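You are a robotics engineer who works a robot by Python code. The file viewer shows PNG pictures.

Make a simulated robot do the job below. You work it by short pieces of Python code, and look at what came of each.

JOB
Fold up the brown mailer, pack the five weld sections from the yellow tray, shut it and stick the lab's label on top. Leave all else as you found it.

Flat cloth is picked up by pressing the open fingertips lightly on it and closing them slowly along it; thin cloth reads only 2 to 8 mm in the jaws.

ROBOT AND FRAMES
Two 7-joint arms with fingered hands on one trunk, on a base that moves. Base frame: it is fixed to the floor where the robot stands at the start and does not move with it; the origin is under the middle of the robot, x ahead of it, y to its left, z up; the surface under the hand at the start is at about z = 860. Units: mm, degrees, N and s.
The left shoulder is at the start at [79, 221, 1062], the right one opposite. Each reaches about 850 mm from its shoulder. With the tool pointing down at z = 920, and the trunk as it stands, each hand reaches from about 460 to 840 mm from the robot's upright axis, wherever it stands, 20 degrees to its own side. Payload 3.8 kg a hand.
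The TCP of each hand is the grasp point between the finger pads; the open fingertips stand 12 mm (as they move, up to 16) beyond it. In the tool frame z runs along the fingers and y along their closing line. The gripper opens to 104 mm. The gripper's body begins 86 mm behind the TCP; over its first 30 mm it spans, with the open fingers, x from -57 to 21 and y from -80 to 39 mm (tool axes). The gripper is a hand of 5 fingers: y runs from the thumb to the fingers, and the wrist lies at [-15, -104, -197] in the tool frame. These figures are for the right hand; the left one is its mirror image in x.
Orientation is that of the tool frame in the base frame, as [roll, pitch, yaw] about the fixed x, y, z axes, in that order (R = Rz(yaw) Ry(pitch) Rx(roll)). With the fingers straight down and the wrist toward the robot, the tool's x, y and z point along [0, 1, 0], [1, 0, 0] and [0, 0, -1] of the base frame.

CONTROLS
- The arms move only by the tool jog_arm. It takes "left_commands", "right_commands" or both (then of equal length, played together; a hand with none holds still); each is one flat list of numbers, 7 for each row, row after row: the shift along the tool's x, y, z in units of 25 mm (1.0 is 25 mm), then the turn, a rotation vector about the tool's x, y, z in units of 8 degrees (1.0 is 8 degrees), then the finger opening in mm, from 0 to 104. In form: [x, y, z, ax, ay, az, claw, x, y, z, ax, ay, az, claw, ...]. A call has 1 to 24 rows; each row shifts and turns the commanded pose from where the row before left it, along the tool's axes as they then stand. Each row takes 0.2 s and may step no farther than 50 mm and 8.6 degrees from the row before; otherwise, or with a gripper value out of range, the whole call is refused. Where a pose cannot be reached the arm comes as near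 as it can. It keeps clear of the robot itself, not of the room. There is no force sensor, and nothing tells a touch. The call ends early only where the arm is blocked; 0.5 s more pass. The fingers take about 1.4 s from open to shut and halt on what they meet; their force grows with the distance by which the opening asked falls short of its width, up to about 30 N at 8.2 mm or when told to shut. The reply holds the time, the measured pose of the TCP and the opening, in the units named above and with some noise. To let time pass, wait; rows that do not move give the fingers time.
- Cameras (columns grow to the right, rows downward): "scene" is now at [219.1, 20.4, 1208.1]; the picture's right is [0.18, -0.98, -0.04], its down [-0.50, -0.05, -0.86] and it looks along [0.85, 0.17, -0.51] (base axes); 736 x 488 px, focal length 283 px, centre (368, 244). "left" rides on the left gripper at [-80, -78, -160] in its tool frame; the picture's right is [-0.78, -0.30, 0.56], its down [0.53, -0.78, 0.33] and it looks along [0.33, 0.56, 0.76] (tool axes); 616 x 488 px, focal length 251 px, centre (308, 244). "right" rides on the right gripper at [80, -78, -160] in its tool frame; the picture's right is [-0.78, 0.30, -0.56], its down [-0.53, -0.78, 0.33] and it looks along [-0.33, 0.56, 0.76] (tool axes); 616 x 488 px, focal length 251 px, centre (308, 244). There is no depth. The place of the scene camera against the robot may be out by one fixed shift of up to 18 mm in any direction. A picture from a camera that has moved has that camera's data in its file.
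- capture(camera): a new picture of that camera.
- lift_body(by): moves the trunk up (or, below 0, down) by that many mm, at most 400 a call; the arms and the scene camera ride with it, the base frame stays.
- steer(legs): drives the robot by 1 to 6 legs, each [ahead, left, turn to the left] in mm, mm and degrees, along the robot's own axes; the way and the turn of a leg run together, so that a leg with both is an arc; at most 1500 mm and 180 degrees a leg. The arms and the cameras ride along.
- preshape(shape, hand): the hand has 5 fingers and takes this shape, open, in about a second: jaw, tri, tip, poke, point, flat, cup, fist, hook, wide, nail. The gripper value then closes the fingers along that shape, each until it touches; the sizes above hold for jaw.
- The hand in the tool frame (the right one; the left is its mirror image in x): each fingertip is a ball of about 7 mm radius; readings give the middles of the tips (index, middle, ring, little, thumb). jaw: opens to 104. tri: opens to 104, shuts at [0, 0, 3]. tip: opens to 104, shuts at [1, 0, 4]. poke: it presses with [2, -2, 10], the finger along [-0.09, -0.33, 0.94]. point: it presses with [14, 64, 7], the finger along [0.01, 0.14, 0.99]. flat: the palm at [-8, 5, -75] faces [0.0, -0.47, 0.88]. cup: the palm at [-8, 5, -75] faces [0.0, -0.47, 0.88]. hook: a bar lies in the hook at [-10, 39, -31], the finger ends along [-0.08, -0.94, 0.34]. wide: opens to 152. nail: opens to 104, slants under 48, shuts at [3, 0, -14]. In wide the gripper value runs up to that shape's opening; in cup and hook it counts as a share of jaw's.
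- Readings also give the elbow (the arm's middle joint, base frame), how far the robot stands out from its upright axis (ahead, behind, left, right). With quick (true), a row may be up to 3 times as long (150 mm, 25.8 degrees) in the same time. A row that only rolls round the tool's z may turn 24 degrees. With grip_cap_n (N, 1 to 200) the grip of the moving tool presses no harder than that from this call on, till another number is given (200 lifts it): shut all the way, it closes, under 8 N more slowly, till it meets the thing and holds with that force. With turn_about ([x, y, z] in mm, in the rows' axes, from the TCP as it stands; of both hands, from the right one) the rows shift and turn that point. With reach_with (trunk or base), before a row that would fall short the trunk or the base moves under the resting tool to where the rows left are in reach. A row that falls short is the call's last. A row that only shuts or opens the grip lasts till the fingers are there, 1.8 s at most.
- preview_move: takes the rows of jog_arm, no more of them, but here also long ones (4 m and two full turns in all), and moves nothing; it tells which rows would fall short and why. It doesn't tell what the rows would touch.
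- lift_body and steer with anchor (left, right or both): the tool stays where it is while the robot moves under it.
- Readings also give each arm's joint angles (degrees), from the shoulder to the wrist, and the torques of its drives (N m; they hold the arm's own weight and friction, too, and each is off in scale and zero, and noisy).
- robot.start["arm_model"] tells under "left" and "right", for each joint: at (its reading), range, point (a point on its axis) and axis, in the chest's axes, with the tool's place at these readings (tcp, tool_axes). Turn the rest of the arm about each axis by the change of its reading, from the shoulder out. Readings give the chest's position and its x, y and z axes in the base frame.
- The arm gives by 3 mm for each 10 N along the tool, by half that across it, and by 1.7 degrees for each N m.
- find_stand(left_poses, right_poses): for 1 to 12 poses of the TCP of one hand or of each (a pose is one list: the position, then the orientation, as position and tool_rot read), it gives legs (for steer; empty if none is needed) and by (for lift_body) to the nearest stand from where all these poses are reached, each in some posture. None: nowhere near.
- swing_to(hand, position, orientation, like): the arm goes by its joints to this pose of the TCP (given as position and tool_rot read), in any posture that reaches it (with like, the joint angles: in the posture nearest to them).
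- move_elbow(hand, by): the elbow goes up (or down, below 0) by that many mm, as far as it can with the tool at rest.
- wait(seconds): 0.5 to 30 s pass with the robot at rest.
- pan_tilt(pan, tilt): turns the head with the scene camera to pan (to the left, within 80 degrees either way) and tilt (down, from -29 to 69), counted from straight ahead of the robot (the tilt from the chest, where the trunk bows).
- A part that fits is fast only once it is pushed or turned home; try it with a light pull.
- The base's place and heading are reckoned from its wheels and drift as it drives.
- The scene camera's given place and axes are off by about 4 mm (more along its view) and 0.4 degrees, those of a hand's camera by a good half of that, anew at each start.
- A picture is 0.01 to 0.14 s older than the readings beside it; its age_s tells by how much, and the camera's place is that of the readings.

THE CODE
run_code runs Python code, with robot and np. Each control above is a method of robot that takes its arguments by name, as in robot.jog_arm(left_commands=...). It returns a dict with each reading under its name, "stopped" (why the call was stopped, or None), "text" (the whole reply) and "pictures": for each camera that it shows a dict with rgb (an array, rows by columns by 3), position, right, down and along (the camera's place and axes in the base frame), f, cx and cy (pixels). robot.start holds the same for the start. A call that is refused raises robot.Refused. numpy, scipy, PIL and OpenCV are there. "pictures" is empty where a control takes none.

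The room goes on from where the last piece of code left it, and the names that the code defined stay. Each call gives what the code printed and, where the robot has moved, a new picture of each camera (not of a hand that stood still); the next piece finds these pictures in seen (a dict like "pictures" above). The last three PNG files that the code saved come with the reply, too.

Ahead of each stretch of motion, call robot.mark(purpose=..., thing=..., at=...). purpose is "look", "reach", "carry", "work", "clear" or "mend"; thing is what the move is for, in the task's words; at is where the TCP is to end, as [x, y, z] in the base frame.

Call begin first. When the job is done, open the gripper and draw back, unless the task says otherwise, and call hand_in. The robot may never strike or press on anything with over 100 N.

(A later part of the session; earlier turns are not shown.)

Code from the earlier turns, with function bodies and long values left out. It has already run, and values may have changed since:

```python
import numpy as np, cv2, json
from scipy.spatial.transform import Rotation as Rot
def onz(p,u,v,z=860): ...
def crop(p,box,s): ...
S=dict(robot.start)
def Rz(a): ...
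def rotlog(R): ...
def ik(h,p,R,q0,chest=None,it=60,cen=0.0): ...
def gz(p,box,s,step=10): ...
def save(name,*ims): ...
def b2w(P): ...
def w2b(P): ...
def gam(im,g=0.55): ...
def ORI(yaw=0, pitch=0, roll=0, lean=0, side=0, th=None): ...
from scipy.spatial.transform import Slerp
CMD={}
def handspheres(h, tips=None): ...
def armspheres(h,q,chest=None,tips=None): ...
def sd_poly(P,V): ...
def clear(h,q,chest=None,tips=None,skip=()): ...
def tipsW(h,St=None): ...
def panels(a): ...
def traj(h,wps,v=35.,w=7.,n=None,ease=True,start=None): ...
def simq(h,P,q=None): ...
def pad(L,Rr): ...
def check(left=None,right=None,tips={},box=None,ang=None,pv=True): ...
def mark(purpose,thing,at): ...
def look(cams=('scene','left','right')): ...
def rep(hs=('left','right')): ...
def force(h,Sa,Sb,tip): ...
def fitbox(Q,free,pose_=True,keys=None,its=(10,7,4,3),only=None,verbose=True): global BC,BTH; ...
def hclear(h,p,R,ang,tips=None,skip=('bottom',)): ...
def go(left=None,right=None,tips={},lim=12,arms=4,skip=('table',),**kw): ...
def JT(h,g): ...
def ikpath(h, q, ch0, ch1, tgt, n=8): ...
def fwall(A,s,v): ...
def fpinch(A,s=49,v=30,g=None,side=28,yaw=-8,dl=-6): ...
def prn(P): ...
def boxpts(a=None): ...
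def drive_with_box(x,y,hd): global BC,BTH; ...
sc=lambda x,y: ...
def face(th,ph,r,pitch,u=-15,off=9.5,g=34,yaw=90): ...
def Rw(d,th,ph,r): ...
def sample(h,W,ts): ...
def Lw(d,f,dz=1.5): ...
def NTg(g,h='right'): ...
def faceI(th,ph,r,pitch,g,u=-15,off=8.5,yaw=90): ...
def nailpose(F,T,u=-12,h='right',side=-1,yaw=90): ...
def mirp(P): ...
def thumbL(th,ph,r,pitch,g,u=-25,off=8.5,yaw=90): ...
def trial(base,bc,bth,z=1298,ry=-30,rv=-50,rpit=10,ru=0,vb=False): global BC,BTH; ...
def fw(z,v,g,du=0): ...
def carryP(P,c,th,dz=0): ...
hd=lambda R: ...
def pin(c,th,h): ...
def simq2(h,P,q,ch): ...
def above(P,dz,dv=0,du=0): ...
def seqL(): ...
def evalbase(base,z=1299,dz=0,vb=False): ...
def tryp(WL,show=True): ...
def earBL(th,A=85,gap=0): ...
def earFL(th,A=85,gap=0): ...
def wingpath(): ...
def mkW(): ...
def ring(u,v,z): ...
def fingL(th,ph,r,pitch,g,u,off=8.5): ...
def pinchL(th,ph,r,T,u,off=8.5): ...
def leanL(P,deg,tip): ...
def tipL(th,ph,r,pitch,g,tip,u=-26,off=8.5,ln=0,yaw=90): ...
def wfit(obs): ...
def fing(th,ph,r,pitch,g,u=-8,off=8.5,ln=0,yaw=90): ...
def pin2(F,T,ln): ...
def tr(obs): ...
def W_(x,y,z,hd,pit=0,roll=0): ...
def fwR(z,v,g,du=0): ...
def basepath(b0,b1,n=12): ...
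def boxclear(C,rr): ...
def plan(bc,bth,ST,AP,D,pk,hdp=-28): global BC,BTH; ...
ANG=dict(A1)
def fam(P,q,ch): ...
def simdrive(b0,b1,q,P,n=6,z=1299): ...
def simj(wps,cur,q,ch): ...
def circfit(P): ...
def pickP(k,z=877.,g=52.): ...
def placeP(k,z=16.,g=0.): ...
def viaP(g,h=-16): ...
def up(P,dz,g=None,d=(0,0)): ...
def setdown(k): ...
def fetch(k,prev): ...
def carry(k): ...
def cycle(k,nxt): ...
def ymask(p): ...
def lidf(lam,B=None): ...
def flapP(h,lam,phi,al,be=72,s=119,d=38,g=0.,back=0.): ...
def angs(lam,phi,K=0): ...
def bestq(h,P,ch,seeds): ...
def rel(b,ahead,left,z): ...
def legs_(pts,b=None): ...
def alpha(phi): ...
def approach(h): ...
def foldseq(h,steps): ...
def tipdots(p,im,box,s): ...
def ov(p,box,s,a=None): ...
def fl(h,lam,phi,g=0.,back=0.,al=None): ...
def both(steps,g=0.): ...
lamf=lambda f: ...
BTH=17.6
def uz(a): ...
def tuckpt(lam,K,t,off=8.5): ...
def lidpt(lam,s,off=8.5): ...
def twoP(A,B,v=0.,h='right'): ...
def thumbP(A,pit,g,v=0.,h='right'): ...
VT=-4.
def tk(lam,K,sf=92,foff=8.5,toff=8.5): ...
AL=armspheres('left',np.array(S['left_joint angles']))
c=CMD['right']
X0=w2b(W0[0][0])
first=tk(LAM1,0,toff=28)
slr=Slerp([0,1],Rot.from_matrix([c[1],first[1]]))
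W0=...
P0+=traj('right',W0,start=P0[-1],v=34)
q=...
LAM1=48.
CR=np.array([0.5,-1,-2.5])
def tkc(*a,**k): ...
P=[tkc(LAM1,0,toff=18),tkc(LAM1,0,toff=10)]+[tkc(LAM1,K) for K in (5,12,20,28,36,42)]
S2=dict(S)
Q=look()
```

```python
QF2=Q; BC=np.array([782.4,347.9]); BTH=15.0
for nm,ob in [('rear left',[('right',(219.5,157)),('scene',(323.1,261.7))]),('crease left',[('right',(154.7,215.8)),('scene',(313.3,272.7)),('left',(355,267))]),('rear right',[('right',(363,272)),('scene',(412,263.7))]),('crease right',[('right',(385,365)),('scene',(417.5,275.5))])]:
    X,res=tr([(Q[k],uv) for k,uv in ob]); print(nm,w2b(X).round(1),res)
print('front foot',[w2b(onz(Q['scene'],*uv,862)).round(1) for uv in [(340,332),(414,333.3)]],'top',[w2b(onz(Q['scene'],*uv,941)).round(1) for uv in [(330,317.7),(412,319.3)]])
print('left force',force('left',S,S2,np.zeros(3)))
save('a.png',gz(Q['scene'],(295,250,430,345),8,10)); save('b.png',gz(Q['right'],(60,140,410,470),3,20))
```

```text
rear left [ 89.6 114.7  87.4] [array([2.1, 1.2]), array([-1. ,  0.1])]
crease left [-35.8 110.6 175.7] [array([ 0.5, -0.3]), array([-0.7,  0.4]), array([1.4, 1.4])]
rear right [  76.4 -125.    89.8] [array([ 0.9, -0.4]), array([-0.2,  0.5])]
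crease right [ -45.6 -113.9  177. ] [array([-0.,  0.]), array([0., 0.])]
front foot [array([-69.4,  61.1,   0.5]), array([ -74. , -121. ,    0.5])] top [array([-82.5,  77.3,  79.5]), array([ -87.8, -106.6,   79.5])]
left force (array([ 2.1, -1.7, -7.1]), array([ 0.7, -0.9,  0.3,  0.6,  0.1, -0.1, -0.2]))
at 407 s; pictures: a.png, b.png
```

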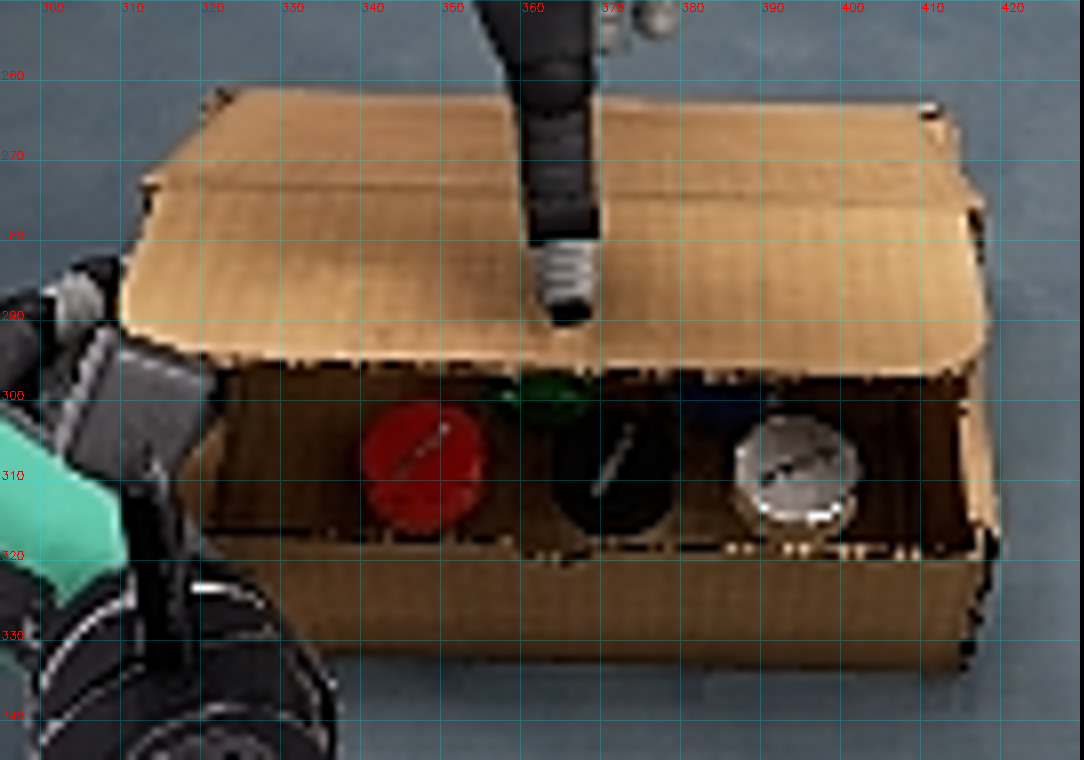

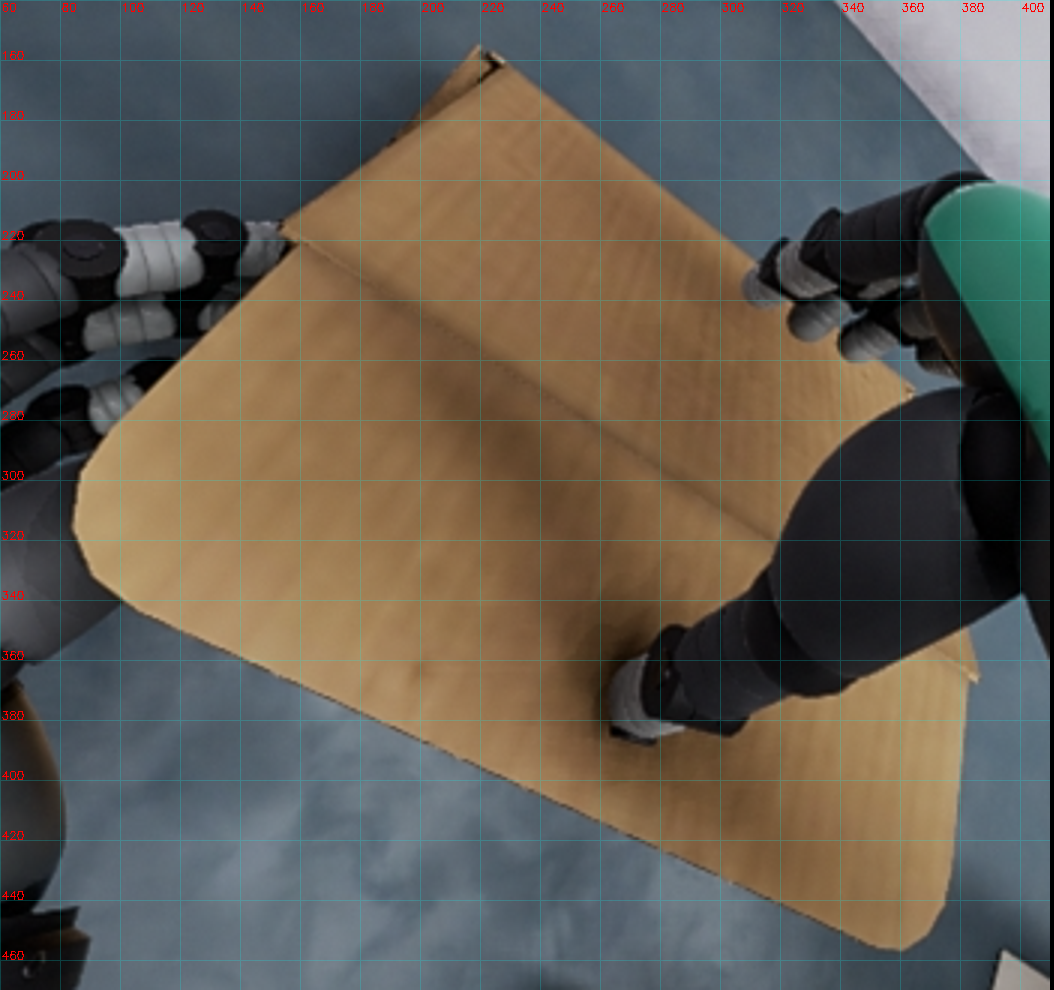

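```python
BC=np.array([782.4,347.]); BTH=14.3; VT=-2.
CR=np.array([1.,-2,-5.])
def sq2(lam,K,t,sf,foff=8.5,toff=8.5):
    P=twoP(tuckpt(lam,K,t,toff),lidpt(lam,sf,foff),VT); return (P[0]+CR,P[1],P[2])
T1=sq2(50.5,43,53,96)
print(T1[2],np.degrees(np.arcsin((Rz(-BTH)@T1[1])[0,2])),w2b(JT('right',T1[2])@T1[1].T+T1[0]-CR).round(1),w2b(tipsW('right')).round(1))
P=traj('right',[T1],w=3,v=6)
check(right=P)
S3=dict(S)
r=go(right=P)
Q=look(); ANG.update(L=54.5,K=43)
save('a.png',ov(Q['left'],(200,150,616,488),1.9),ov(Q['right'],(50,100,466,438),1.9)); save('b.png',gam(crop(Q['scene'],(280,200,460,365),4.8),.7),ov(Q['scene'],(280,200,460,365),4.8))
print(force('right',S,S2,np.zeros(3))[0].round(1),force('left',S,S2,np.zeros(3))[0].round(1))
```

```text
94.99055225497766 -18.05349378568084 [[ 16.3   4.  146.9]
 [ 16.3 -13.  146.9]
 [ 18.5 -29.5 150.4]
 [ 21.6 -44.5 168.7]
 [-87.7  -2.  182.8]] [[ 19.7   4.6 179.4]
 [ 18.8 -12.4 179.3]
 [ 21.  -29.3 182.8]
 [ 21.7 -44.3 200.4]
 [-90.5  -4.1 194.6]]
right 5 rows; ikerr 0.0 margin [113.  34.  86.  57. 127.  25. 117.] q end [ 57.  11. -59.  76.  37. -90.  51.] elbow [ 566.   22. 1197.]
    {'table': (136, 'f0', 4), 'printer': (167, 'thumb', 4), 'label': (195, 'thumb', 3), 'card': (101, 'upper', 0), 'wall': (315, 'cam', 4)}
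    arms apart (84, 'cam', 'cam', 0)
    preview: every row is in reach | right fingertips at the last pose, as now bent (base frame): [[798.0, 353.0, 1005.0], [801.0, 337.0, 1006.0], [807.0, 321.0, 1009.0], [815.0, 307.0, 1026.0], [697.0, 322.0, 1041.0]]
L box [-36.7 109.4 130.3] err [1.5 0.8 1.2] [1.  0.2 0.8] rot [ 0.4 -0.2  0.2] g 0.0 q [ 13.  22. -51.  98. -48. -75. 173.] elb [ 255.  521. 1075.]
    tips [-31.2 113.4 133.5] [-34.9 114.1 117.9] [-43.4 113.9 103.6] [-59.5 111.3  93. ] [-35.7 101.4 129.2] tq [11.63, -1.57, 3.72, 8.75, -2.07, 0.34, 0.33]
R box [-34.6  -3.8 167.3] err [-0.7  0.8  5.1] [-0.9 -0.1  4.3] rot [ 0.3  0.3 -0.2] g 97.0 q [ 57.  11. -58.  76.  37. -90.  51.] elb [ 564.   24. 1197.]
    tips [ 16.    2.9 146.3] [ 15.6 -15.5 146.6] [ 17.2 -31.5 149.5] [ 20.5 -47.1 166.8] [-89.2  -5.2 181.8] tq [13.73, -0.23, 3.63, 2.94, -0.5, 0.38, 0.14]
t 408.2 chest [219.8, 191.4, 1344.7]
[ 0.3 -1.3  6.7] [ 2.7 -0.5 -7.9]
at 408 s; pictures: scene, right, a.png, b.png
```

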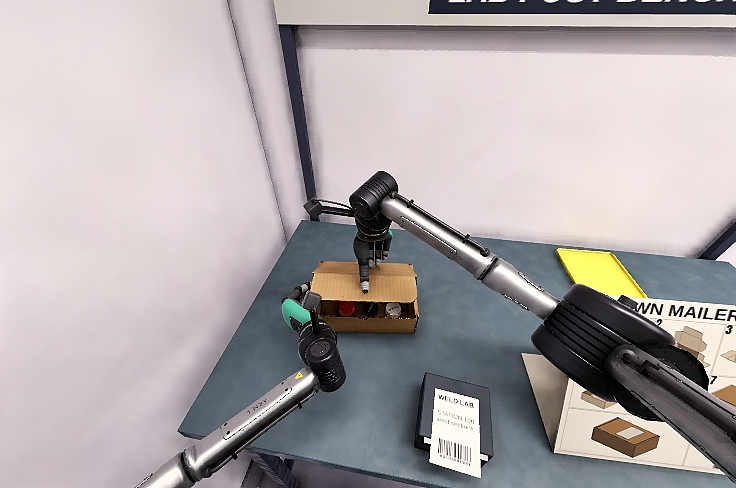

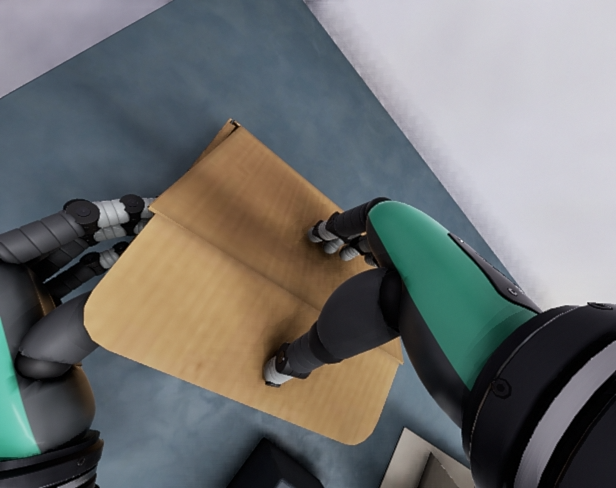

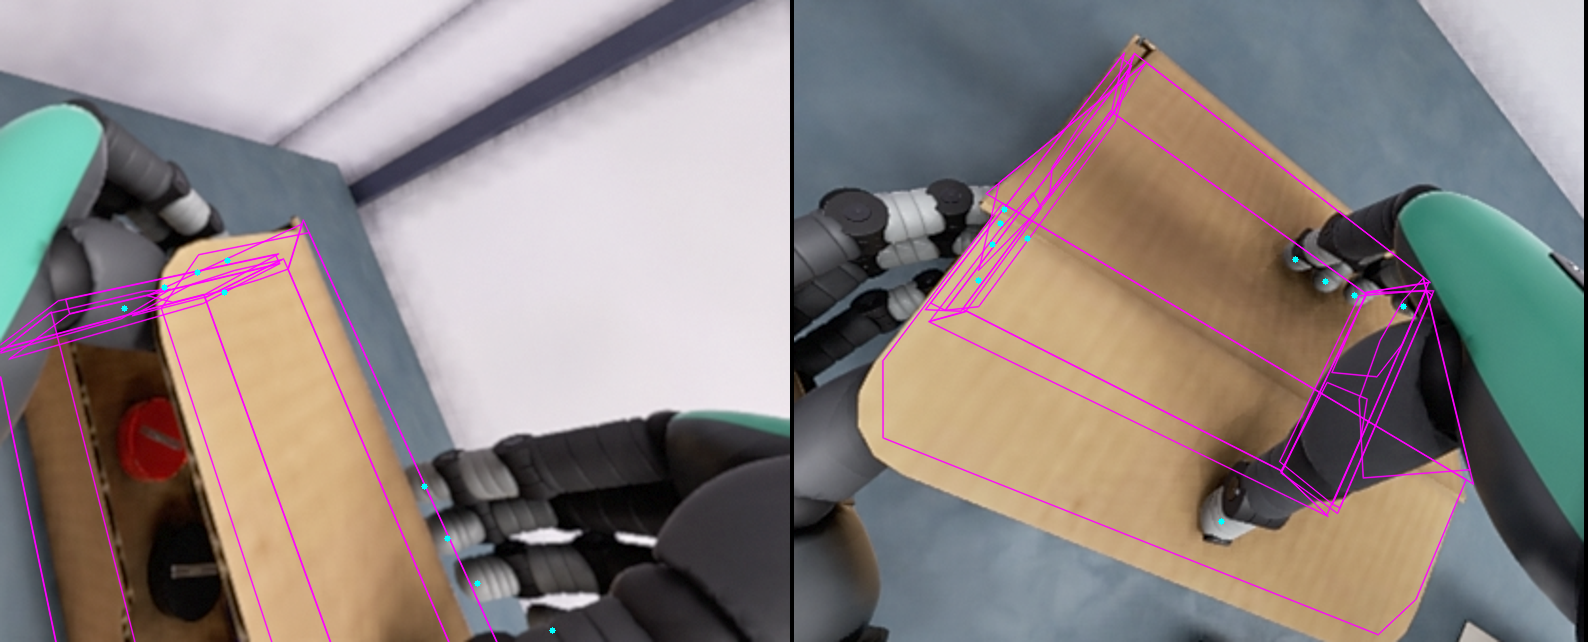

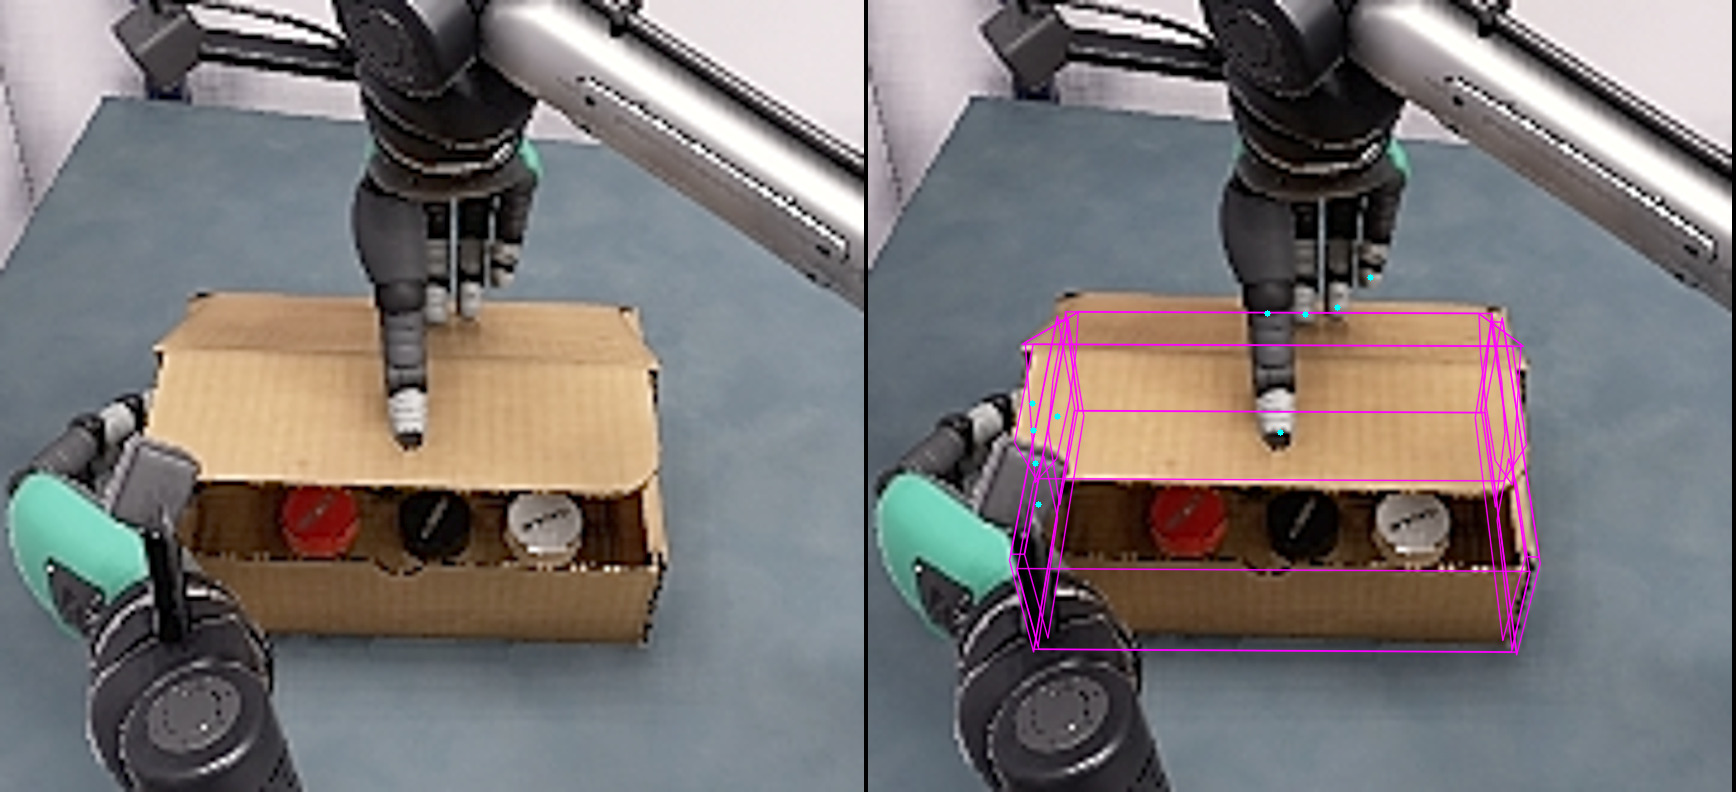

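```python
c=CMD['left']; X0=w2b(c[0])
LS=(b2w((-125,225,165)),ORI(-28,14),30.)
sll=Slerp([0,1],Rot.from_matrix([c[1],LS[1]]))
W=[(b2w(X0+[-32,0,6]),c[1],22.),(b2w(X0+[-52,60,12]),sll(.15).as_matrix(),26.),(b2w((-105,215,152)),sll(.5).as_matrix(),30.),LS]
P=[(c[0],c[1],8.),(c[0],c[1],15.),(c[0],c[1],22.)]; P+=traj('left',W,start=P[-1],v=30)
ANG.update(L=59,K=35)
check(left=P,box=True,tips={'left':JT('left',24)})
```

```text
left 23 rows; ikerr 0.0 margin [ 68.  43.  78.  20. 113.  40.   1.] q end [ 43.  82. -69. 123.  43. -24.  35.] elbow [ 179.  705. 1303.]
    {'table': (83, 'f3', 0), 'printer': (138, 'wrist', 3), 'label': (151, 'wrist', 3), 'card': (360, 'wrist', 0), 'wall': (-57, 'upper', 20)}
    arms apart (83, 'thumb', 'thumb', 3)
    box left {'K': (-2, 'thumb', 3), 'eFl': (7, 'f3', 2), 'Sl': (3, 'f3', 0), 'spl': (3, 'f3', 0), 'Il': (7, 'f3', 0), 'Dl': (4, 'f1', 3), 'F': (10, 'f3', 3)}
    preview: every row is in reach | left fingertips at the last pose, as now bent (base frame): [[611.0, 529.0, 1025.0], [617.0, 544.0, 1025.0], [619.0, 560.0, 1029.0], [617.0, 576.0, 1040.0], [601.0, 538.0, 1023.0]]
at 408 s; pictures: scene
```

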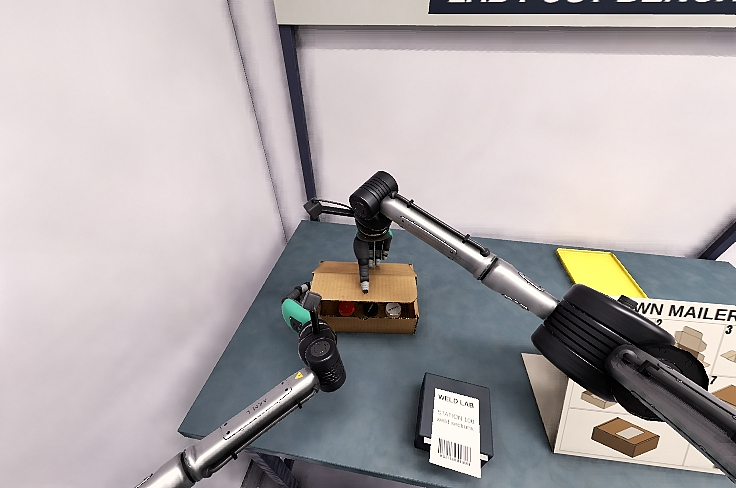

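```python
for Xe,f,Re in [((-70,195,148),0.,LS[1]),((-70,200,150),.25,ORI(10,25)),((-50,205,150),.5,ORI(15,25)),((-20,215,150),.7,ORI(10,25))]:
    sll=Slerp([0,1],Rot.from_matrix([c[1],Re]))
    W=[(b2w(X0+[-30,2,1]),c[1],20.),(b2w(X0+[-42,50,8]),sll(f*.2).as_matrix(),22.),(b2w(Xe),sll(f).as_matrix(),24.)]
    P=[(c[0],c[1],8.),(c[0],c[1],14.),(c[0],c[1],20.)]; P+=traj('left',W,start=P[-1],v=26)
    print(Xe,f); check(left=P,box=True,tips={'left':JT('left',22)},pv=False)
```

```text
(-70, 195, 148) 0.0
left 9 rows; ikerr 0.0 margin [ 66.  43.  99.  31. 112.  41.   1.] q end [  0.  34. -39. 113. -44. -69. 171.] elbow [ 185.  564. 1093.]
    {'table': (83, 'f3', 0), 'printer': (137, 'wrist', 3), 'label': (150, 'wrist', 3), 'card': (360, 'wrist', 0), 'wall': (83, 'upper', 8)}
    arms apart (85, 'thumb', 'thumb', 3)
    box left {'K': (-1, 'thumb', 0), 'eFl': (6, 'f3', 0), 'Sl': (3, 'f3', 3), 'spl': (3, 'f3', 3), 'Il': (6, 'f3', 3), 'Dl': (4, 'f1', 3), 'F': (10, 'f3', 3)}
(-70, 200, 150) 0.25
left 10 rows; ikerr 0.0 margin [ 69.  43.  99.  27. 112.  40.   1.] q end [  5.  44. -43. 117. -37. -68. 152.] elbow [ 190.  608. 1124.]
    {'table': (83, 'f3', 0), 'printer': (137, 'wrist', 3), 'label': (150, 'wrist', 3), 'card': (360, 'wrist', 0), 'wall': (40, 'upper', 9)}
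    arms apart (86, 'thumb', 'thumb', 3)
    box left {'K': (-1, 'thumb', 0), 'eFl': (6, 'f3', 0), 'Sl': (3, 'f3', 3), 'spl': (3, 'f3', 3), 'Il': (6, 'f3', 3), 'Dl': (4, 'f1', 3), 'F': (9, 'f3', 3)}
(-50, 205, 150) 0.5
left 13 rows; ikerr 0.0 margin [ 69.  43.  99.  27. 113.  40.   1.] q end [ 14.  48. -47. 116. -26. -67. 128.] elbow [ 215.  628. 1143.]
    {'table': (83, 'f3', 0), 'printer': (137, 'wrist', 3), 'label': (150, 'wrist', 3), 'card': (360, 'wrist', 0), 'wall': (23, 'upper', 12)}
    arms apart (86, 'thumb', 'thumb', 3)
    box left {'K': (-1, 'thumb', 0), 'eFl': (6, 'f3', 0), 'Sl': (3, 'f3', 3), 'spl': (3, 'f3', 3), 'Il': (6, 'f3', 3), 'Dl': (4, 'f1', 3), 'F': (10, 'f3', 3)}
(-20, 215, 150) 0.7
left 15 rows; ikerr 0.0 margin [ 70.  43.  96.  27. 113.  40.   1.] q end [ 23.  51. -51. 111. -17. -60. 109.] elbow [ 238.  646. 1167.]
    {'table': (83, 'f3', 0), 'printer': (137, 'wrist', 3), 'label': (150, 'wrist', 3), 'card': (360, 'wrist', 0), 'wall': (5, 'upper', 13)}
    arms apart (75, 'cam', 'cam', 14)
    box left {'K': (-1, 'thumb', 0), 'eFl': (6, 'f3', 0), 'Sl': (3, 'f3', 3), 'spl': (3, 'f3', 3), 'Il': (6, 'f3', 3), 'Dl': (4, 'f1', 3), 'F': (9, 'f3', 3)}
at 408 s; pictures: none, as the robot has not moved
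```

```python
W=[(b2w(X0+[-30,2,2]),c[1],18.),(b2w(X0+[-40,45,8]),c[1],20.),(b2w((-76,182,146)),c[1],22.)]
P=[(c[0],c[1],6.),(c[0],c[1],12.),(c[0],c[1],18.)]; P+=traj('left',W,start=P[-1],v=22)
mark('clear','brown mailer dust flap',P[-1][0])
r=go(left=P,lim=30)
Q=look(); ANG.update(L=58,K=34); fitbox(Q,['L','K'],its=(12,9,6,4,3))
save('a.png',ov(Q['left'],(200,150,616,488),1.9),ov(Q['right'],(50,100,466,438),1.9)); save('b.png',gam(crop(Q['scene'],(280,200,460,365),4.8),.7),ov(Q['scene'],(280,200,460,365),4.8))
print(force('right',S,S2,np.zeros(3))[0].round(1),w2b(tipsW('right')).round(1))
```

```text
L box [-75.  184.1 147.3] err [0.9 3.2 1.1] [1.  1.  1.4] rot [ 0.1  0.  -0.1] g 20.2 q [ -9.  21. -28. 113. -52. -61. 161.] elb [ 161.  497. 1065.]
    tips [-66.2 201.4 148.5] [-71.4 199.1 132.5] [-78.4 199.1 119.1] [-95.5 202.2 107.9] [-75.9 165.3 149.8] tq [5.89, 0.58, 1.61, 6.63, -0.84, 0.46, -0.01]
R box [-33.2  -3.7 164.7] err [0.8 1.3 1.3] [ 0.5 -0.4  2.8] rot [ 0.2 -0.4 -0.2] g 96.9 q [ 57.  11. -58.  77.  37. -90.  51.] elb [ 566.   23. 1197.]
    tips [ 17.6   2.9 144.3] [ 17.3 -15.5 144.6] [ 18.8 -31.5 147.5] [ 21.9 -47.  164.9] [-85.7  -4.  178.3] tq [15.67, -0.29, 5.03, 4.09, -0.25, 0.07, 0.1]
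t 411.9 chest [219.7, 191.5, 1344.6]
fit [786.6 348.6] 13.52 {'F': 86, 'B': 86, 'L': 61.7, 'eBr': 90, 'eFr': 90, 'Sr': 88, 'Ir': 180, 'eBl': 90, 'eFl': 90, 'Sl': 89, 'Il': 180, 'Dl': 90, 'Dr': 90, 'K': 19.9} n {'scene': 120, 'left': 44, 'right': 49} med 0.74 {'L': 0, 'K': 103}
[ 2.8 -0.2  1. ] [[ 13.2   3.4 143.5]
 [ 13.1 -15.  143.9]
 [ 14.9 -31.  146.8]
 [ 18.2 -46.5 164.2]
 [-90.   -4.9 177.5]]
at 412 s; pictures: scene, left, a.png, b.png
```

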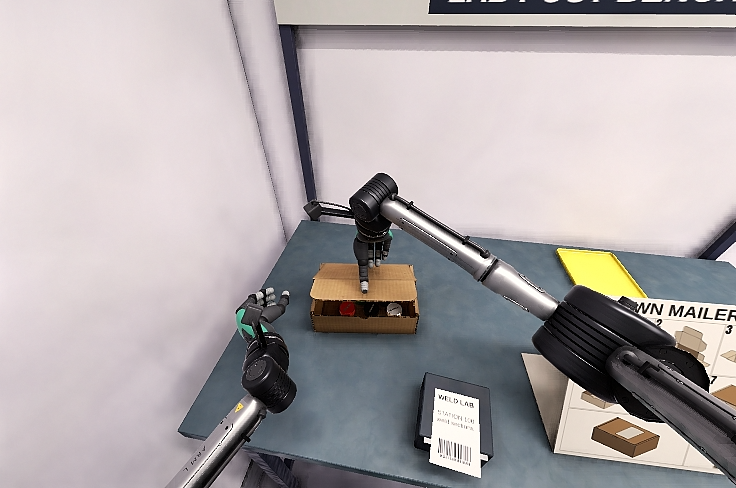

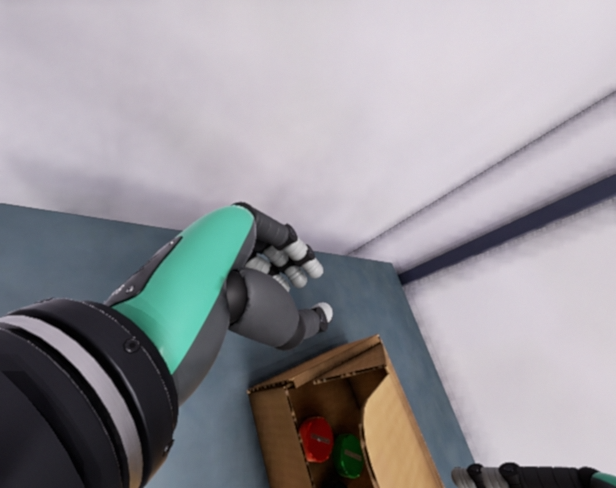

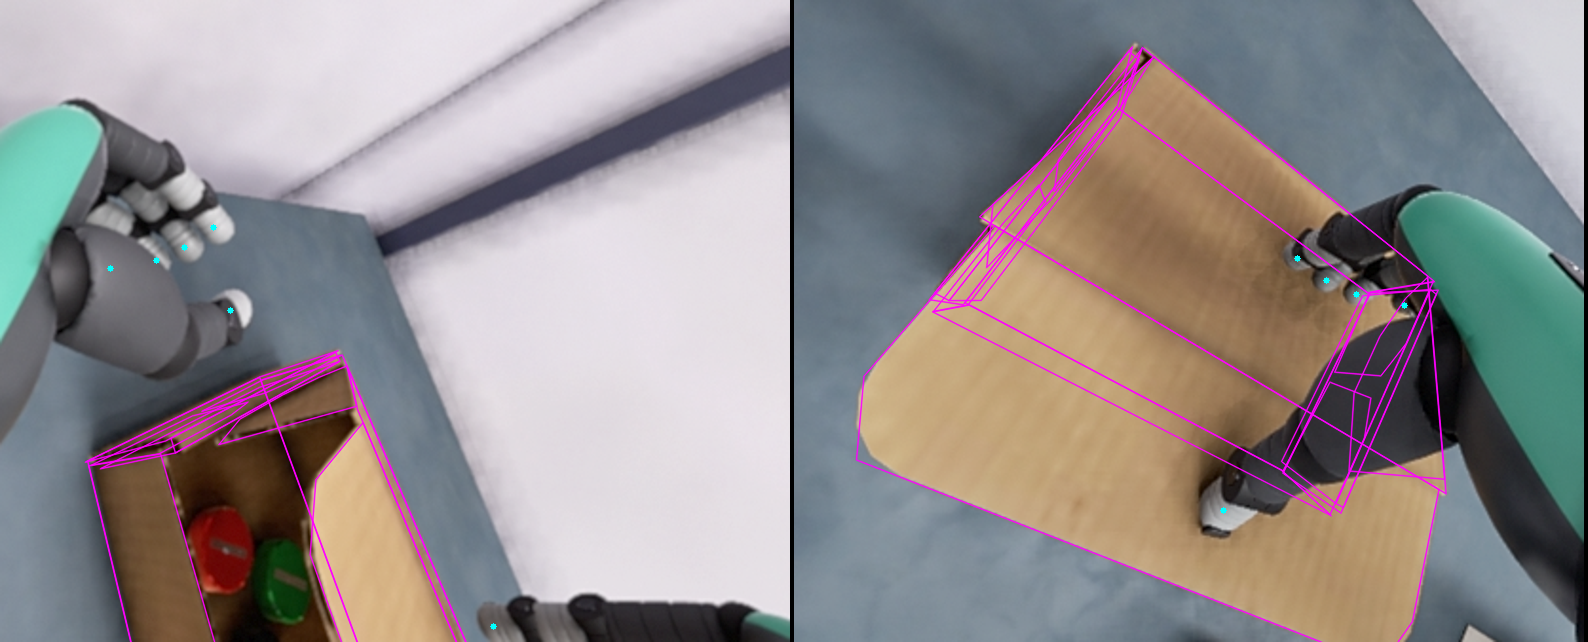

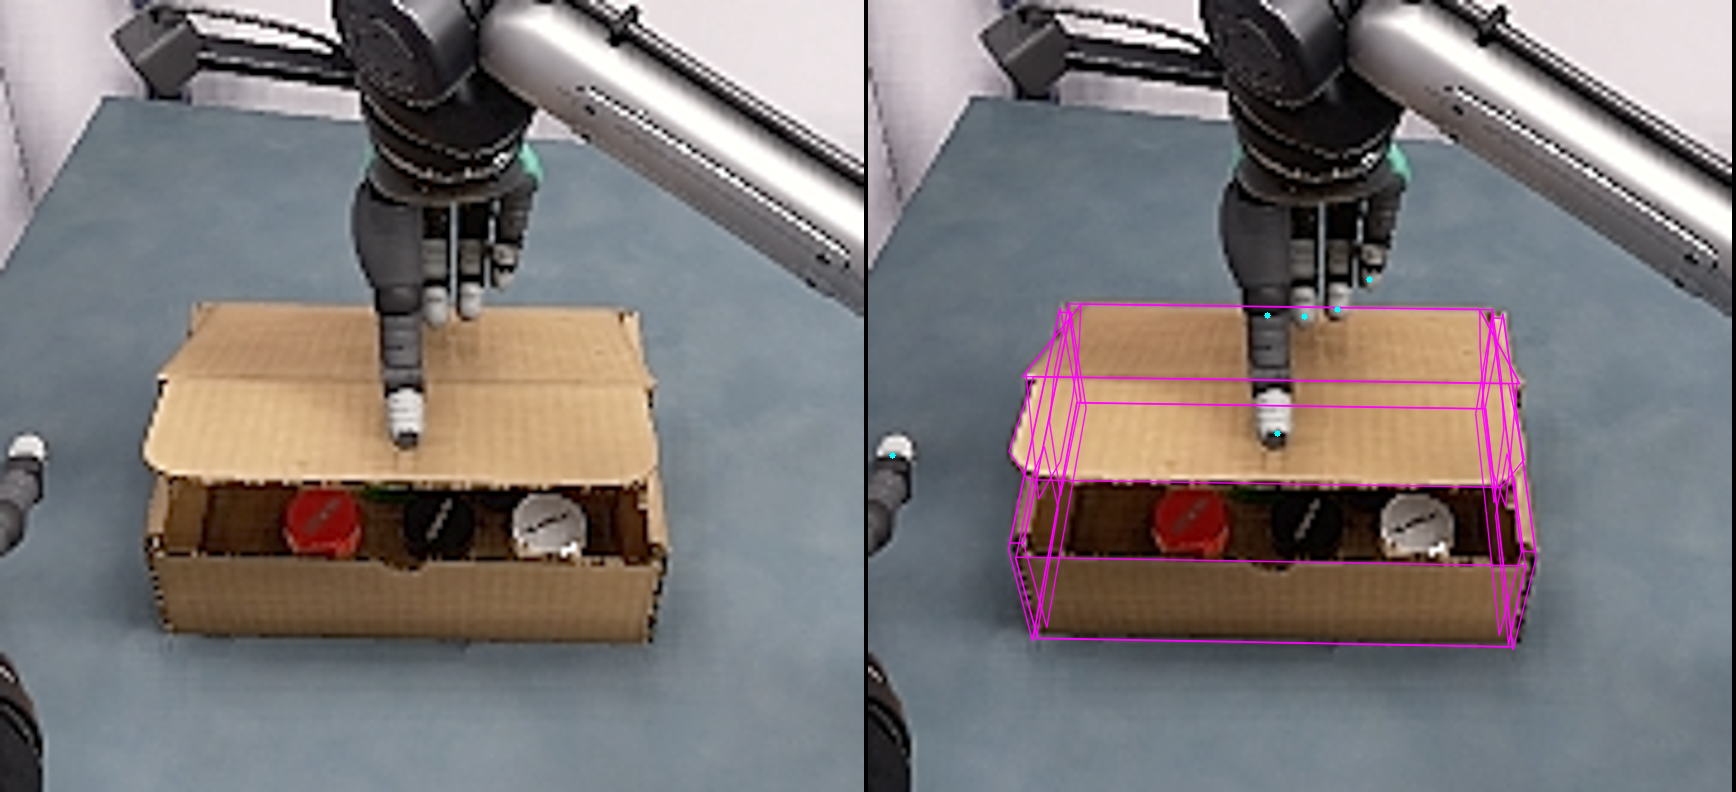

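```python
QF3=Q; LAM2=ANG['L']-4; print(LAM2,ANG['K'],BC,BTH)
VT=-6.; CR=np.array([-0.5,-0.5,-2.])
def hookA(lam,K,psi,h=5.,r=7.5):
    C=tuckpt(lam,K,72,1.5); p=np.radians(psi); a=np.array([np.sin(p),0,np.cos(p)]); m=np.array([np.cos(p),0,-np.sin(p)]); return C-r*m-h*a
def hk(lam,K,pit,g=95.,h=5.,r=7.5): 
    P=thumbP(hookA(lam,K,np.degrees(np.arctan2(g/2-12,90))-pit,h,r),pit,g,VT); return (P[0]+CR,P[1],P[2])
RSEQ=[hk(LAM2,18,-12,r=12),hk(LAM2,20,-12),hk(57,40,-6),hk(56,60,2),hk(55,75,10,92),sq2(55,100,54,95),sq2(62,102,53,95),sq2(68,102,53,95)]
RANG=[(LAM2,18),(LAM2,20),(57,40),(56,60),(55,75),(55,100),(62,102),(68,102)]
q=np.array(S['right_joint angles']); RSP=[armspheres('right',q)]
for P,(lam,K) in zip(RSEQ,RANG):
    q,e,a,pts=ik('right',P[0],P[1],q); T=JT('right',P[2]); RSP.append(armspheres('right',q,tips=T))
    print(lam,K,'g',round(P[2]),'pit',round(np.degrees(np.arcsin((Rz(-BTH)@P[1])[0,2]))),q.round(),round(e),w2b(T@P[1].T+P[0]-CR)[[0,4]].round().tolist(),{k:v for k,v in hclear('right',P[0]-CR,P[1],angs(lam,90,K),tips=T).items() if v[0]<14})
def apart(A,Bs): return min((np.linalg.norm(A[0][:,None]-B[0][None],axis=2)-A[1][:,None]-B[1][None]).min() for B in Bs)
c=CMD['left']; q0=np.array(S['left_joint angles']); TL=JT('left',0); res=[]
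H,es,n_=lidf(LAM2); no=uz(LAM2)[1]
def onlid(R,s,v,lam,gap=0.):
    Rb=Rz(-BTH)@R; W=TL@Rb.T; i=(W@uz(lam)[1]).argmin(); return (b2w(lidpt(lam,s,8.5+gap)+[0,v,0]-W[i]),R,0.),i
for yaw in (-60,-40,-20,0,20,40):
  for pit in (-10,5,20):
    for ro in (0,-15,-30,-45):
      R=ORI(yaw,pit,ro); P,i=onlid(R,16,50,LAM2)
      hc=hclear('left',P[0],R,ANG,tips=TL); C,rr,nn=handspheres('left',TL); A=w2b(C@R.T+P[0]); far=np.linalg.norm(C,axis=1)>32
      cl=min((sd_poly(A[far],V)-rr[far]).min() for V in panels(ANG).values())
      if cl<6: continue
      q,e,a,pts=ik('left',P[0],R,np.array([45,15,-30,55,20,-50,40.]))
      if e>1: continue
      ap=apart(armspheres('left',q,tips=TL),RSP)
      res.append((round(np.degrees(np.linalg.norm(rotlog(c[1].T@R)))),yaw,pit,ro,i,round(cl),round(ap),q.round().tolist(),clear('left',q)['wall'][0]))
for r_ in sorted(res):
    if r_[6]>18: print(r_)
```

```text
57.7 19.9 [786.6 348.6] 13.52113936455391
57.7 18 g 95 pit -12 [ 53.  17. -60.  92.  31. -93.  59.] 0 [[-21.0, 0.0, 159.0], [-128.0, -6.0, 184.0]] {'L': (4, 'f1'), 'K': (6, 'thumb')}
57.7 20 g 95 pit -12 [ 52.  17. -61.  91.  31. -92.  59.] 0 [[-17.0, -0.0, 154.0], [-125.0, -6.0, 179.0]] {'L': (1, 'f1'), 'K': (2, 'thumb')}
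57 40 g 95 pit -6 [ 50.  19. -64.  95.  25. -87.  62.] 0 [[-16.0, -0.0, 142.0], [-125.0, -6.0, 155.0]] {'L': (-6, 'f2'), 'K': (2, 'thumb')}
56 60 g 95 pit 2 [ 48.  21. -67.  97.  15. -82.  66.] 0 [[-7.0, 0.0, 135.0], [-117.0, -6.0, 133.0]] {'L': (-6, 'f2'), 'K': (2, 'thumb')}
55 75 g 92 pit 10 [ 46.  22. -70.  98.   6. -78.  71.] 0 [[-0.0, -0.0, 136.0], [-106.0, -6.0, 119.0]] {'L': (-6, 'f2'), 'K': (3, 'thumb')}
55 100 g 71 pit 13 [ 47.  21. -70.  95.   3. -75.  72.] 0 [[12.0, -0.0, 141.0], [-72.0, -6.0, 123.0]] {'L': (2, 'f1'), 'K': (1, 'thumb')}
62 102 g 69 pit 21 [ 44.  22. -74.  96.  -8. -72.  78.] 0 [[5.0, -0.0, 131.0], [-74.0, -6.0, 103.0]] {'L': (2, 'f1'), 'K': (2, 'thumb')}
68 102 g 69 pit 27 [ 41.  23. -77.  96. -18. -71.  84.] 0 [[0.0, -0.0, 123.0], [-76.0, -6.0, 86.0]] {'F': (5, 'thumb'), 'L': (2, 'f0'), 'K': (2, 'thumb')}
(89, 0, 20, -30, np.int64(4), 8, 26, [34.0, 17.0, -37.0, 66.0, 40.0, -24.0, 22.0], 134)
(91, 0, 5, -30, np.int64(4), 6, 26, [40.0, 11.0, -31.0, 59.0, 43.0, -42.0, 20.0], 155)
(105, -20, 20, -30, np.int64(4), 12, 65, [43.0, 13.0, -33.0, 47.0, 87.0, -38.0, -35.0], 144)
(108, -20, 5, -30, np.int64(4), 18, 52, [52.0, 7.0, -30.0, 34.0, 71.0, -49.0, -22.0], 167)
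(109, -20, 20, -15, np.int64(4), 13, 25, [41.0, 18.0, -43.0, 62.0, 57.0, -30.0, -5.0], 126)
(113, -20, -10, -30, np.int64(2), 8, 41, [60.0, 2.0, -31.0, 26.0, 60.0, -60.0, -8.0], 191)
(124, -40, 20, -15, np.int64(4), 16, 62, [50.0, 11.0, -35.0, 39.0, 87.0, -46.0, -53.0], 153)
(128, -40, 20, 0, np.int64(4), 14, 31, [46.0, 19.0, -48.0, 59.0, 68.0, -32.0, -30.0], 121)
(130, -40, 5, -15, np.int64(4), 24, 43, [64.0, 1.0, -33.0, 16.0, 73.0, -53.0, -47.0], 184)
(142, -60, 20, 0, np.int64(4), 17, 42, [53.0, 10.0, -38.0, 35.0, 91.0, -51.0, -74.0], 158)
(150, -60, 5, 0, np.int64(4), 24, 38, [63.0, 2.0, -40.0, 22.0, 74.0, -56.0, -64.0], 193)
at 412 s; pictures: none, as the robot has not moved
```

```python
RSEQ=[hk(LAM2,18,2,r=13,h=-6),hk(LAM2,18,3,r=12,h=6),hk(LAM2,20,3,h=6),hk(57,40,8,h=6),hk(56,60,15,h=5),hk(55,75,20,90,h=4),sq2(55,100,54,95),sq2(62,102,53,95),sq2(68,102,53,95)]
RANG=[(LAM2,18)]+RANG
q=np.array(S['right_joint angles']); RSP=[armspheres('right',q)]
for P,(lam,K) in zip(RSEQ,RANG):
    q,e,a,pts=ik('right',P[0],P[1],q); T=JT('right',P[2]); RSP.append(armspheres('right',q,tips=T))
    print(lam,K,'g',round(P[2]),q.round(),round(e),w2b(T@P[1].T+P[0]-CR)[[0,4]].round().tolist(),{k:v for k,v in hclear('right',P[0]-CR,P[1],angs(lam,90,K),tips=T).items() if v[0]<20})
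for yaw,pit,ro,v in [(-20,20,-30,45),(-12,18,-30,45),(-15,14,-28,40)]:
    R=ORI(yaw,pit,ro); Pt,i=onlid(R,16,v,LAM2); Pu=onlid(R,16,v,LAM2,14)[0]
    sll=Slerp([0,1],Rot.from_matrix([c[1],R]))
    W=[(b2w((5,172,152)),sll(.35).as_matrix(),12.),(b2w((62,115,138)),sll(.8).as_matrix(),0.),Pu]
    P=traj('left',W,v=30); print(yaw,pit,ro,i); check(left=P+[Pt],box=True,tips={'left':TL})
    print('   apart',round(apart(armspheres('left',simq('left',P+[Pt])[-1][0],tips=TL),RSP)))
```

```text
57.7 18 g 95 [ 51.  21. -64. 103.  20. -90.  65.] 0 [[-15.0, 0.0, 193.0], [-125.0, -6.0, 191.0]] {'K': (8, 'thumb')}
57.7 18 g 95 [ 50.  22. -65. 104.  18. -89.  66.] 0 [[-18.0, -0.0, 183.0], [-128.0, -6.0, 179.0]] {'K': (6, 'thumb')}
57.7 20 g 95 [ 50.  22. -66. 103.  17. -88.  66.] 0 [[-15.0, -0.0, 179.0], [-125.0, -6.0, 175.0]] {'K': (2, 'thumb')}
57 40 g 95 [ 48.  23. -69. 104.  10. -84.  70.] 0 [[-16.0, -0.0, 166.0], [-125.0, -6.0, 152.0]] {'L': (10, 'f1'), 'K': (2, 'thumb')}
56 60 g 95 [ 46.  24. -72. 104.   1. -80.  75.] 0 [[-10.0, -0.0, 158.0], [-117.0, -6.0, 131.0]] {'L': (5, 'f1'), 'K': (2, 'thumb')}
55 75 g 90 [ 45.  24. -74. 103.  -6. -77.  78.] 0 [[-6.0, -0.0, 153.0], [-105.0, -6.0, 119.0]] {'L': (1, 'f1'), 'K': (2, 'thumb')}
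55 100 g 71 [ 48.  21. -71.  95.   4. -75.  72.] 0 [[12.0, -0.0, 141.0], [-72.0, -6.0, 123.0]] {'L': (2, 'f1'), 'K': (1, 'thumb')}
62 102 g 69 [ 45.  23. -75.  96.  -8. -73.  79.] 0 [[5.0, -0.0, 131.0], [-74.0, -6.0, 103.0]] {'F': (19, 'thumb'), 'L': (2, 'f1'), 'K': (2, 'thumb')}
68 102 g 69 [ 42.  23. -78.  96. -18. -71.  85.] 0 [[0.0, -0.0, 123.0], [-76.0, -6.0, 86.0]] {'F': (5, 'thumb'), 'L': (2, 'f0'), 'K': (2, 'thumb')}
-20 20 -30 4
left 17 rows; ikerr 0.0 margin [ 59.  46.  55.  32. 113.  57.  12.] q end [ 64.  24. -91.  47. -21.  20. 122.] elbow [ 420.  567. 1220.]
    {'table': (84, 'f2', 16), 'printer': (212, 'wrist', 0), 'label': (227, 'wrist', 0), 'card': (446, 'wrist', 0), 'wall': (19, 'upper', 10)}
    arms apart (54, 'cam', 'cam', 14)
    box left {'L': (1, 'thumb', 16), 'B': (11, 'f1', 16)}
    preview: every row is in reach | left fingertips at the last pose, as now bent (base frame): [[874.0, 403.0, 969.0], [879.0, 417.0, 961.0], [882.0, 432.0, 956.0], [885.0, 451.0, 960.0], [841.0, 412.0, 954.0]]
   apart 64
-12 18 -30 4
left 17 rows; ikerr 0.0 margin [ 59.  45.  39.  32. 113.  57.  13.] q end [  71.   26. -105.   56.    7.    7.  110.] elbow [ 423.  580. 1246.]
    {'table': (83, 'f2', 16), 'printer': (211, 'wrist', 0), 'label': (226, 'wrist', 0), 'card': (435, 'cam', 16), 'wall': (20, 'upper', 10)}
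    arms apart (43, 'cam', 'cam', 14)
    box left {'L': (1, 'thumb', 16), 'B': (10, 'f1', 16)}
    preview: every row is in reach | left fingertips at the last pose, as now bent (base frame): [[875.0, 406.0, 967.0], [877.0, 421.0, 959.0], [879.0, 436.0, 954.0], [879.0, 456.0, 959.0], [841.0, 411.0, 954.0]]
   apart 47
-15 14 -28 4
left 17 rows; ikerr 0.0 margin [ 59.  42.  21.  32. 114.  57.  13.] q end [  80.   20. -123.   52.   24.   11.  108.] elbow [ 447.  561. 1278.]
    {'table': (83, 'f2', 16), 'printer': (212, 'wrist', 0), 'label': (227, 'wrist', 0), 'card': (430, 'cam', 16), 'wall': (12, 'upper', 10)}
    arms apart (35, 'cam', 'cam', 13)
    box left {'L': (2, 'thumb', 16), 'B': (9, 'f1', 16)}
    preview: every row is in reach | left fingertips at the last pose, as now bent (base frame): [[877.0, 400.0, 966.0], [879.0, 415.0, 958.0], [881.0, 431.0, 953.0], [882.0, 450.0, 958.0], [842.0, 407.0, 955.0]]
   apart 40
at 412 s; pictures: scene
```

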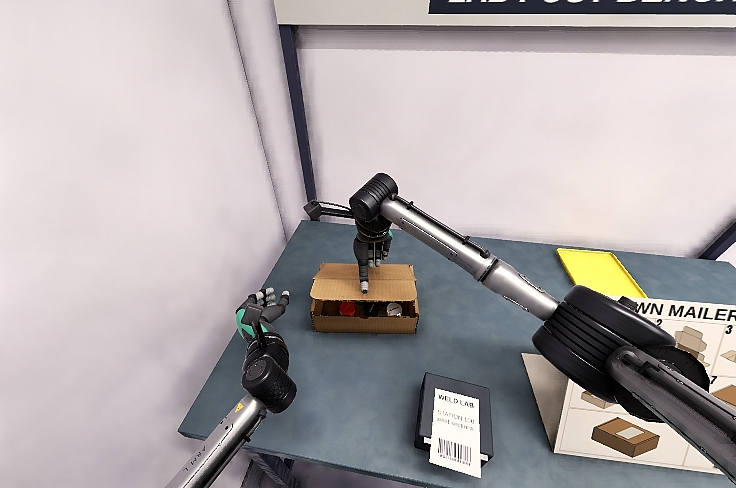

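```python
R=ORI(-20,18,-30); Pt,i=onlid(R,16,45,LAM2); Pu=onlid(R,16,45,LAM2,12)[0]
sll=Slerp([0,1],Rot.from_matrix([c[1],R])); out=[]
for X1,f1 in [((40,175,160),.1),((70,160,165),.15),((60,150,180),.2),((20,165,150),.2)]:
  for X2,f2 in [((100,105,150),.5),((95,100,140),.7),((110,90,150),.6),((85,90,150),.7)]:
    P=traj('left',[(b2w(X1),sll(f1).as_matrix(),12.),(b2w(X2),sll(f2).as_matrix(),0.),Pu],v=32)
    sq=simq('left',P+[Pt]); A=[armspheres('left',s[0],tips=TL) for s in sq]
    bc=min(min((sd_poly(w2b(a[0]),V)-a[1]).min() for V in panels(ANG).values()) for a in A[:-2])
    out.append((min(clear('left',s[0])['wall'][0] for s in sq),round(bc),round(min(apart(a,RSP[:3]) for a in A)),round(max(s[1] for s in sq)),len(P),X1,f1,X2,f2,sq[-1][0].round().tolist()))
for o in sorted(out,reverse=True)[:8]: print(o)
```

```text
(68, 18, 28, 0, 18, (60, 150, 180), 0.2, (110, 90, 150), 0.6, [69.0, 23.0, -102.0, 46.0, -7.0, 20.0, 119.0])
(67, 19, 37, 0, 19, (70, 160, 165), 0.15, (110, 90, 150), 0.6, [69.0, 23.0, -101.0, 46.0, -9.0, 20.0, 120.0])
(66, 19, 37, 0, 19, (40, 175, 160), 0.1, (110, 90, 150), 0.6, [69.0, 23.0, -100.0, 46.0, -10.0, 20.0, 120.0])
(65, 19, 36, 0, 17, (20, 165, 150), 0.2, (110, 90, 150), 0.6, [69.0, 23.0, -100.0, 46.0, -10.0, 20.0, 120.0])
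(65, 16, 29, 0, 18, (60, 150, 180), 0.2, (100, 105, 150), 0.5, [68.0, 23.0, -100.0, 46.0, -11.0, 20.0, 120.0])
(62, 17, 38, 0, 19, (70, 160, 165), 0.15, (100, 105, 150), 0.5, [68.0, 23.0, -100.0, 46.0, -11.0, 20.0, 120.0])
(61, 17, 39, 0, 19, (40, 175, 160), 0.1, (100, 105, 150), 0.5, [68.0, 23.0, -100.0, 46.0, -11.0, 20.0, 120.0])
(59, 17, 37, 0, 17, (20, 165, 150), 0.2, (100, 105, 150), 0.5, [69.0, 23.0, -100.0, 46.0, -10.0, 20.0, 120.0])
at 412 s; pictures: none, as the robot has not moved
```

```python
PLh=traj('left',[(b2w((30,168,158)),sll(.17).as_matrix(),12.),(b2w((110,90,150)),sll(.6).as_matrix(),0.),Pu],v=32)
th0=thumbP(np.array([-104,0,196.]),-8,95.,VT)
PRh=traj('right',[th0,RSEQ[0],hk(LAM2,18,3,r=13,h=6)],n=9)
PLh,PRh,n=pad(PLh,PRh)
mark('reach','brown mailer lid and tuck flap',Pt[0])
for a_,b_ in ((0,9),(9,13),(13,n)):
    r=go(left=PLh[a_:b_],right=PRh[a_:b_],lim=35,quiet=True,tips={'left':TL})
    print(r['stopped'],S['left_joint angles'],S['left_elbow'],clear('left',np.array(S['left_joint angles']))['wall'])
    if r['stopped']: break
rep()
Q=look(); fitbox(Q,['L','K'],its=(9,6,4,3))
save('a.png',ov(Q['left'],(200,150,616,488),1.9),ov(Q['right'],(50,100,466,438),1.9)); save('b.png',gam(crop(Q['scene'],(280,200,460,365),4.8),.7),ov(Q['scene'],(280,200,460,365),4.8))
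print(w2b(tipsW('right')).round(1),tuckpt(ANG['L']-4,ANG['K'],72,1.5).round(1))
```

```text
None [32.8, 27.4, -45.8, 75.2, -23.6, -20.8, 129.1] [325.3, 570.6, 1128.7] (90, 'upper')
None [54.8, 31.8, -75.3, 64.1, -5.3, -3.5, 117.8] [378.8, 596.5, 1197.6] (65, 'upper')
None [71.1, 21.9, -103.5, 45.3, -6.9, 20.3, 119.9] [434.9, 564.9, 1245.9] (104, 'upper')
L box [ 90.3  44.8 111.1] err [0.6 0.6 0.9] [1.4 0.9 1. ] rot [ 0.2 -0.2  0. ] g 0.2 q [  71.   22. -104.   45.   -7.   20.  120.] elb [ 435.  565. 1246.]
    tips [ 93.1  34.4 112.2] [ 97.4  48.8 105.7] [106.1  63.7  99.1] [112.7  81.7 103.2] [ 91.4  43.9 110.1] tq [18.48, -0.13, 4.78, -0.75, 0.36, 0.04, 0.08]
R box [-74.1  -6.4 185.5] err [ 0.8 -0.3  2.8] [0.2 0.3 3.1] rot [0.1 0.  0.1] g 93.5 q [ 51.  22. -66. 104.  18. -89.  67.] elb [ 552.  -36. 1176.]
    tips [-19.   -0.9 185. ] [-20.7 -17.4 185.2] [-19.3 -33.9 187.9] [-22.5 -49.4 205.3] [-129.    -6.5  179.7] tq [13.07, 0.23, 5.82, 3.89, -0.47, 0.18, 0.11]
t 417.0 chest [219.9, 192.4, 1344.5]
fit [787.5 347.5] 13.41 {'F': 86, 'B': 86, 'L': 63.9, 'eBr': 90, 'eFr': 90, 'Sr': 88, 'Ir': 180, 'eBl': 90, 'eFl': 90, 'Sl': 89, 'Il': 180, 'Dl': 90, 'Dr': 90, 'K': 8.5} n {'scene': 65, 'left': 5, 'right': 38} med 0.78 {'L': 0, 'K': 25}
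[[ -19.2    0.   184.8]
 [ -20.9  -16.5  185.1]
 [ -19.4  -33.   187.7]
 [ -22.6  -48.5  205.1]
 [-129.2   -5.8  179.5]] [-115.1    0.   184.7]
at 417 s; pictures: scene, right, left, a.png, b.png
```

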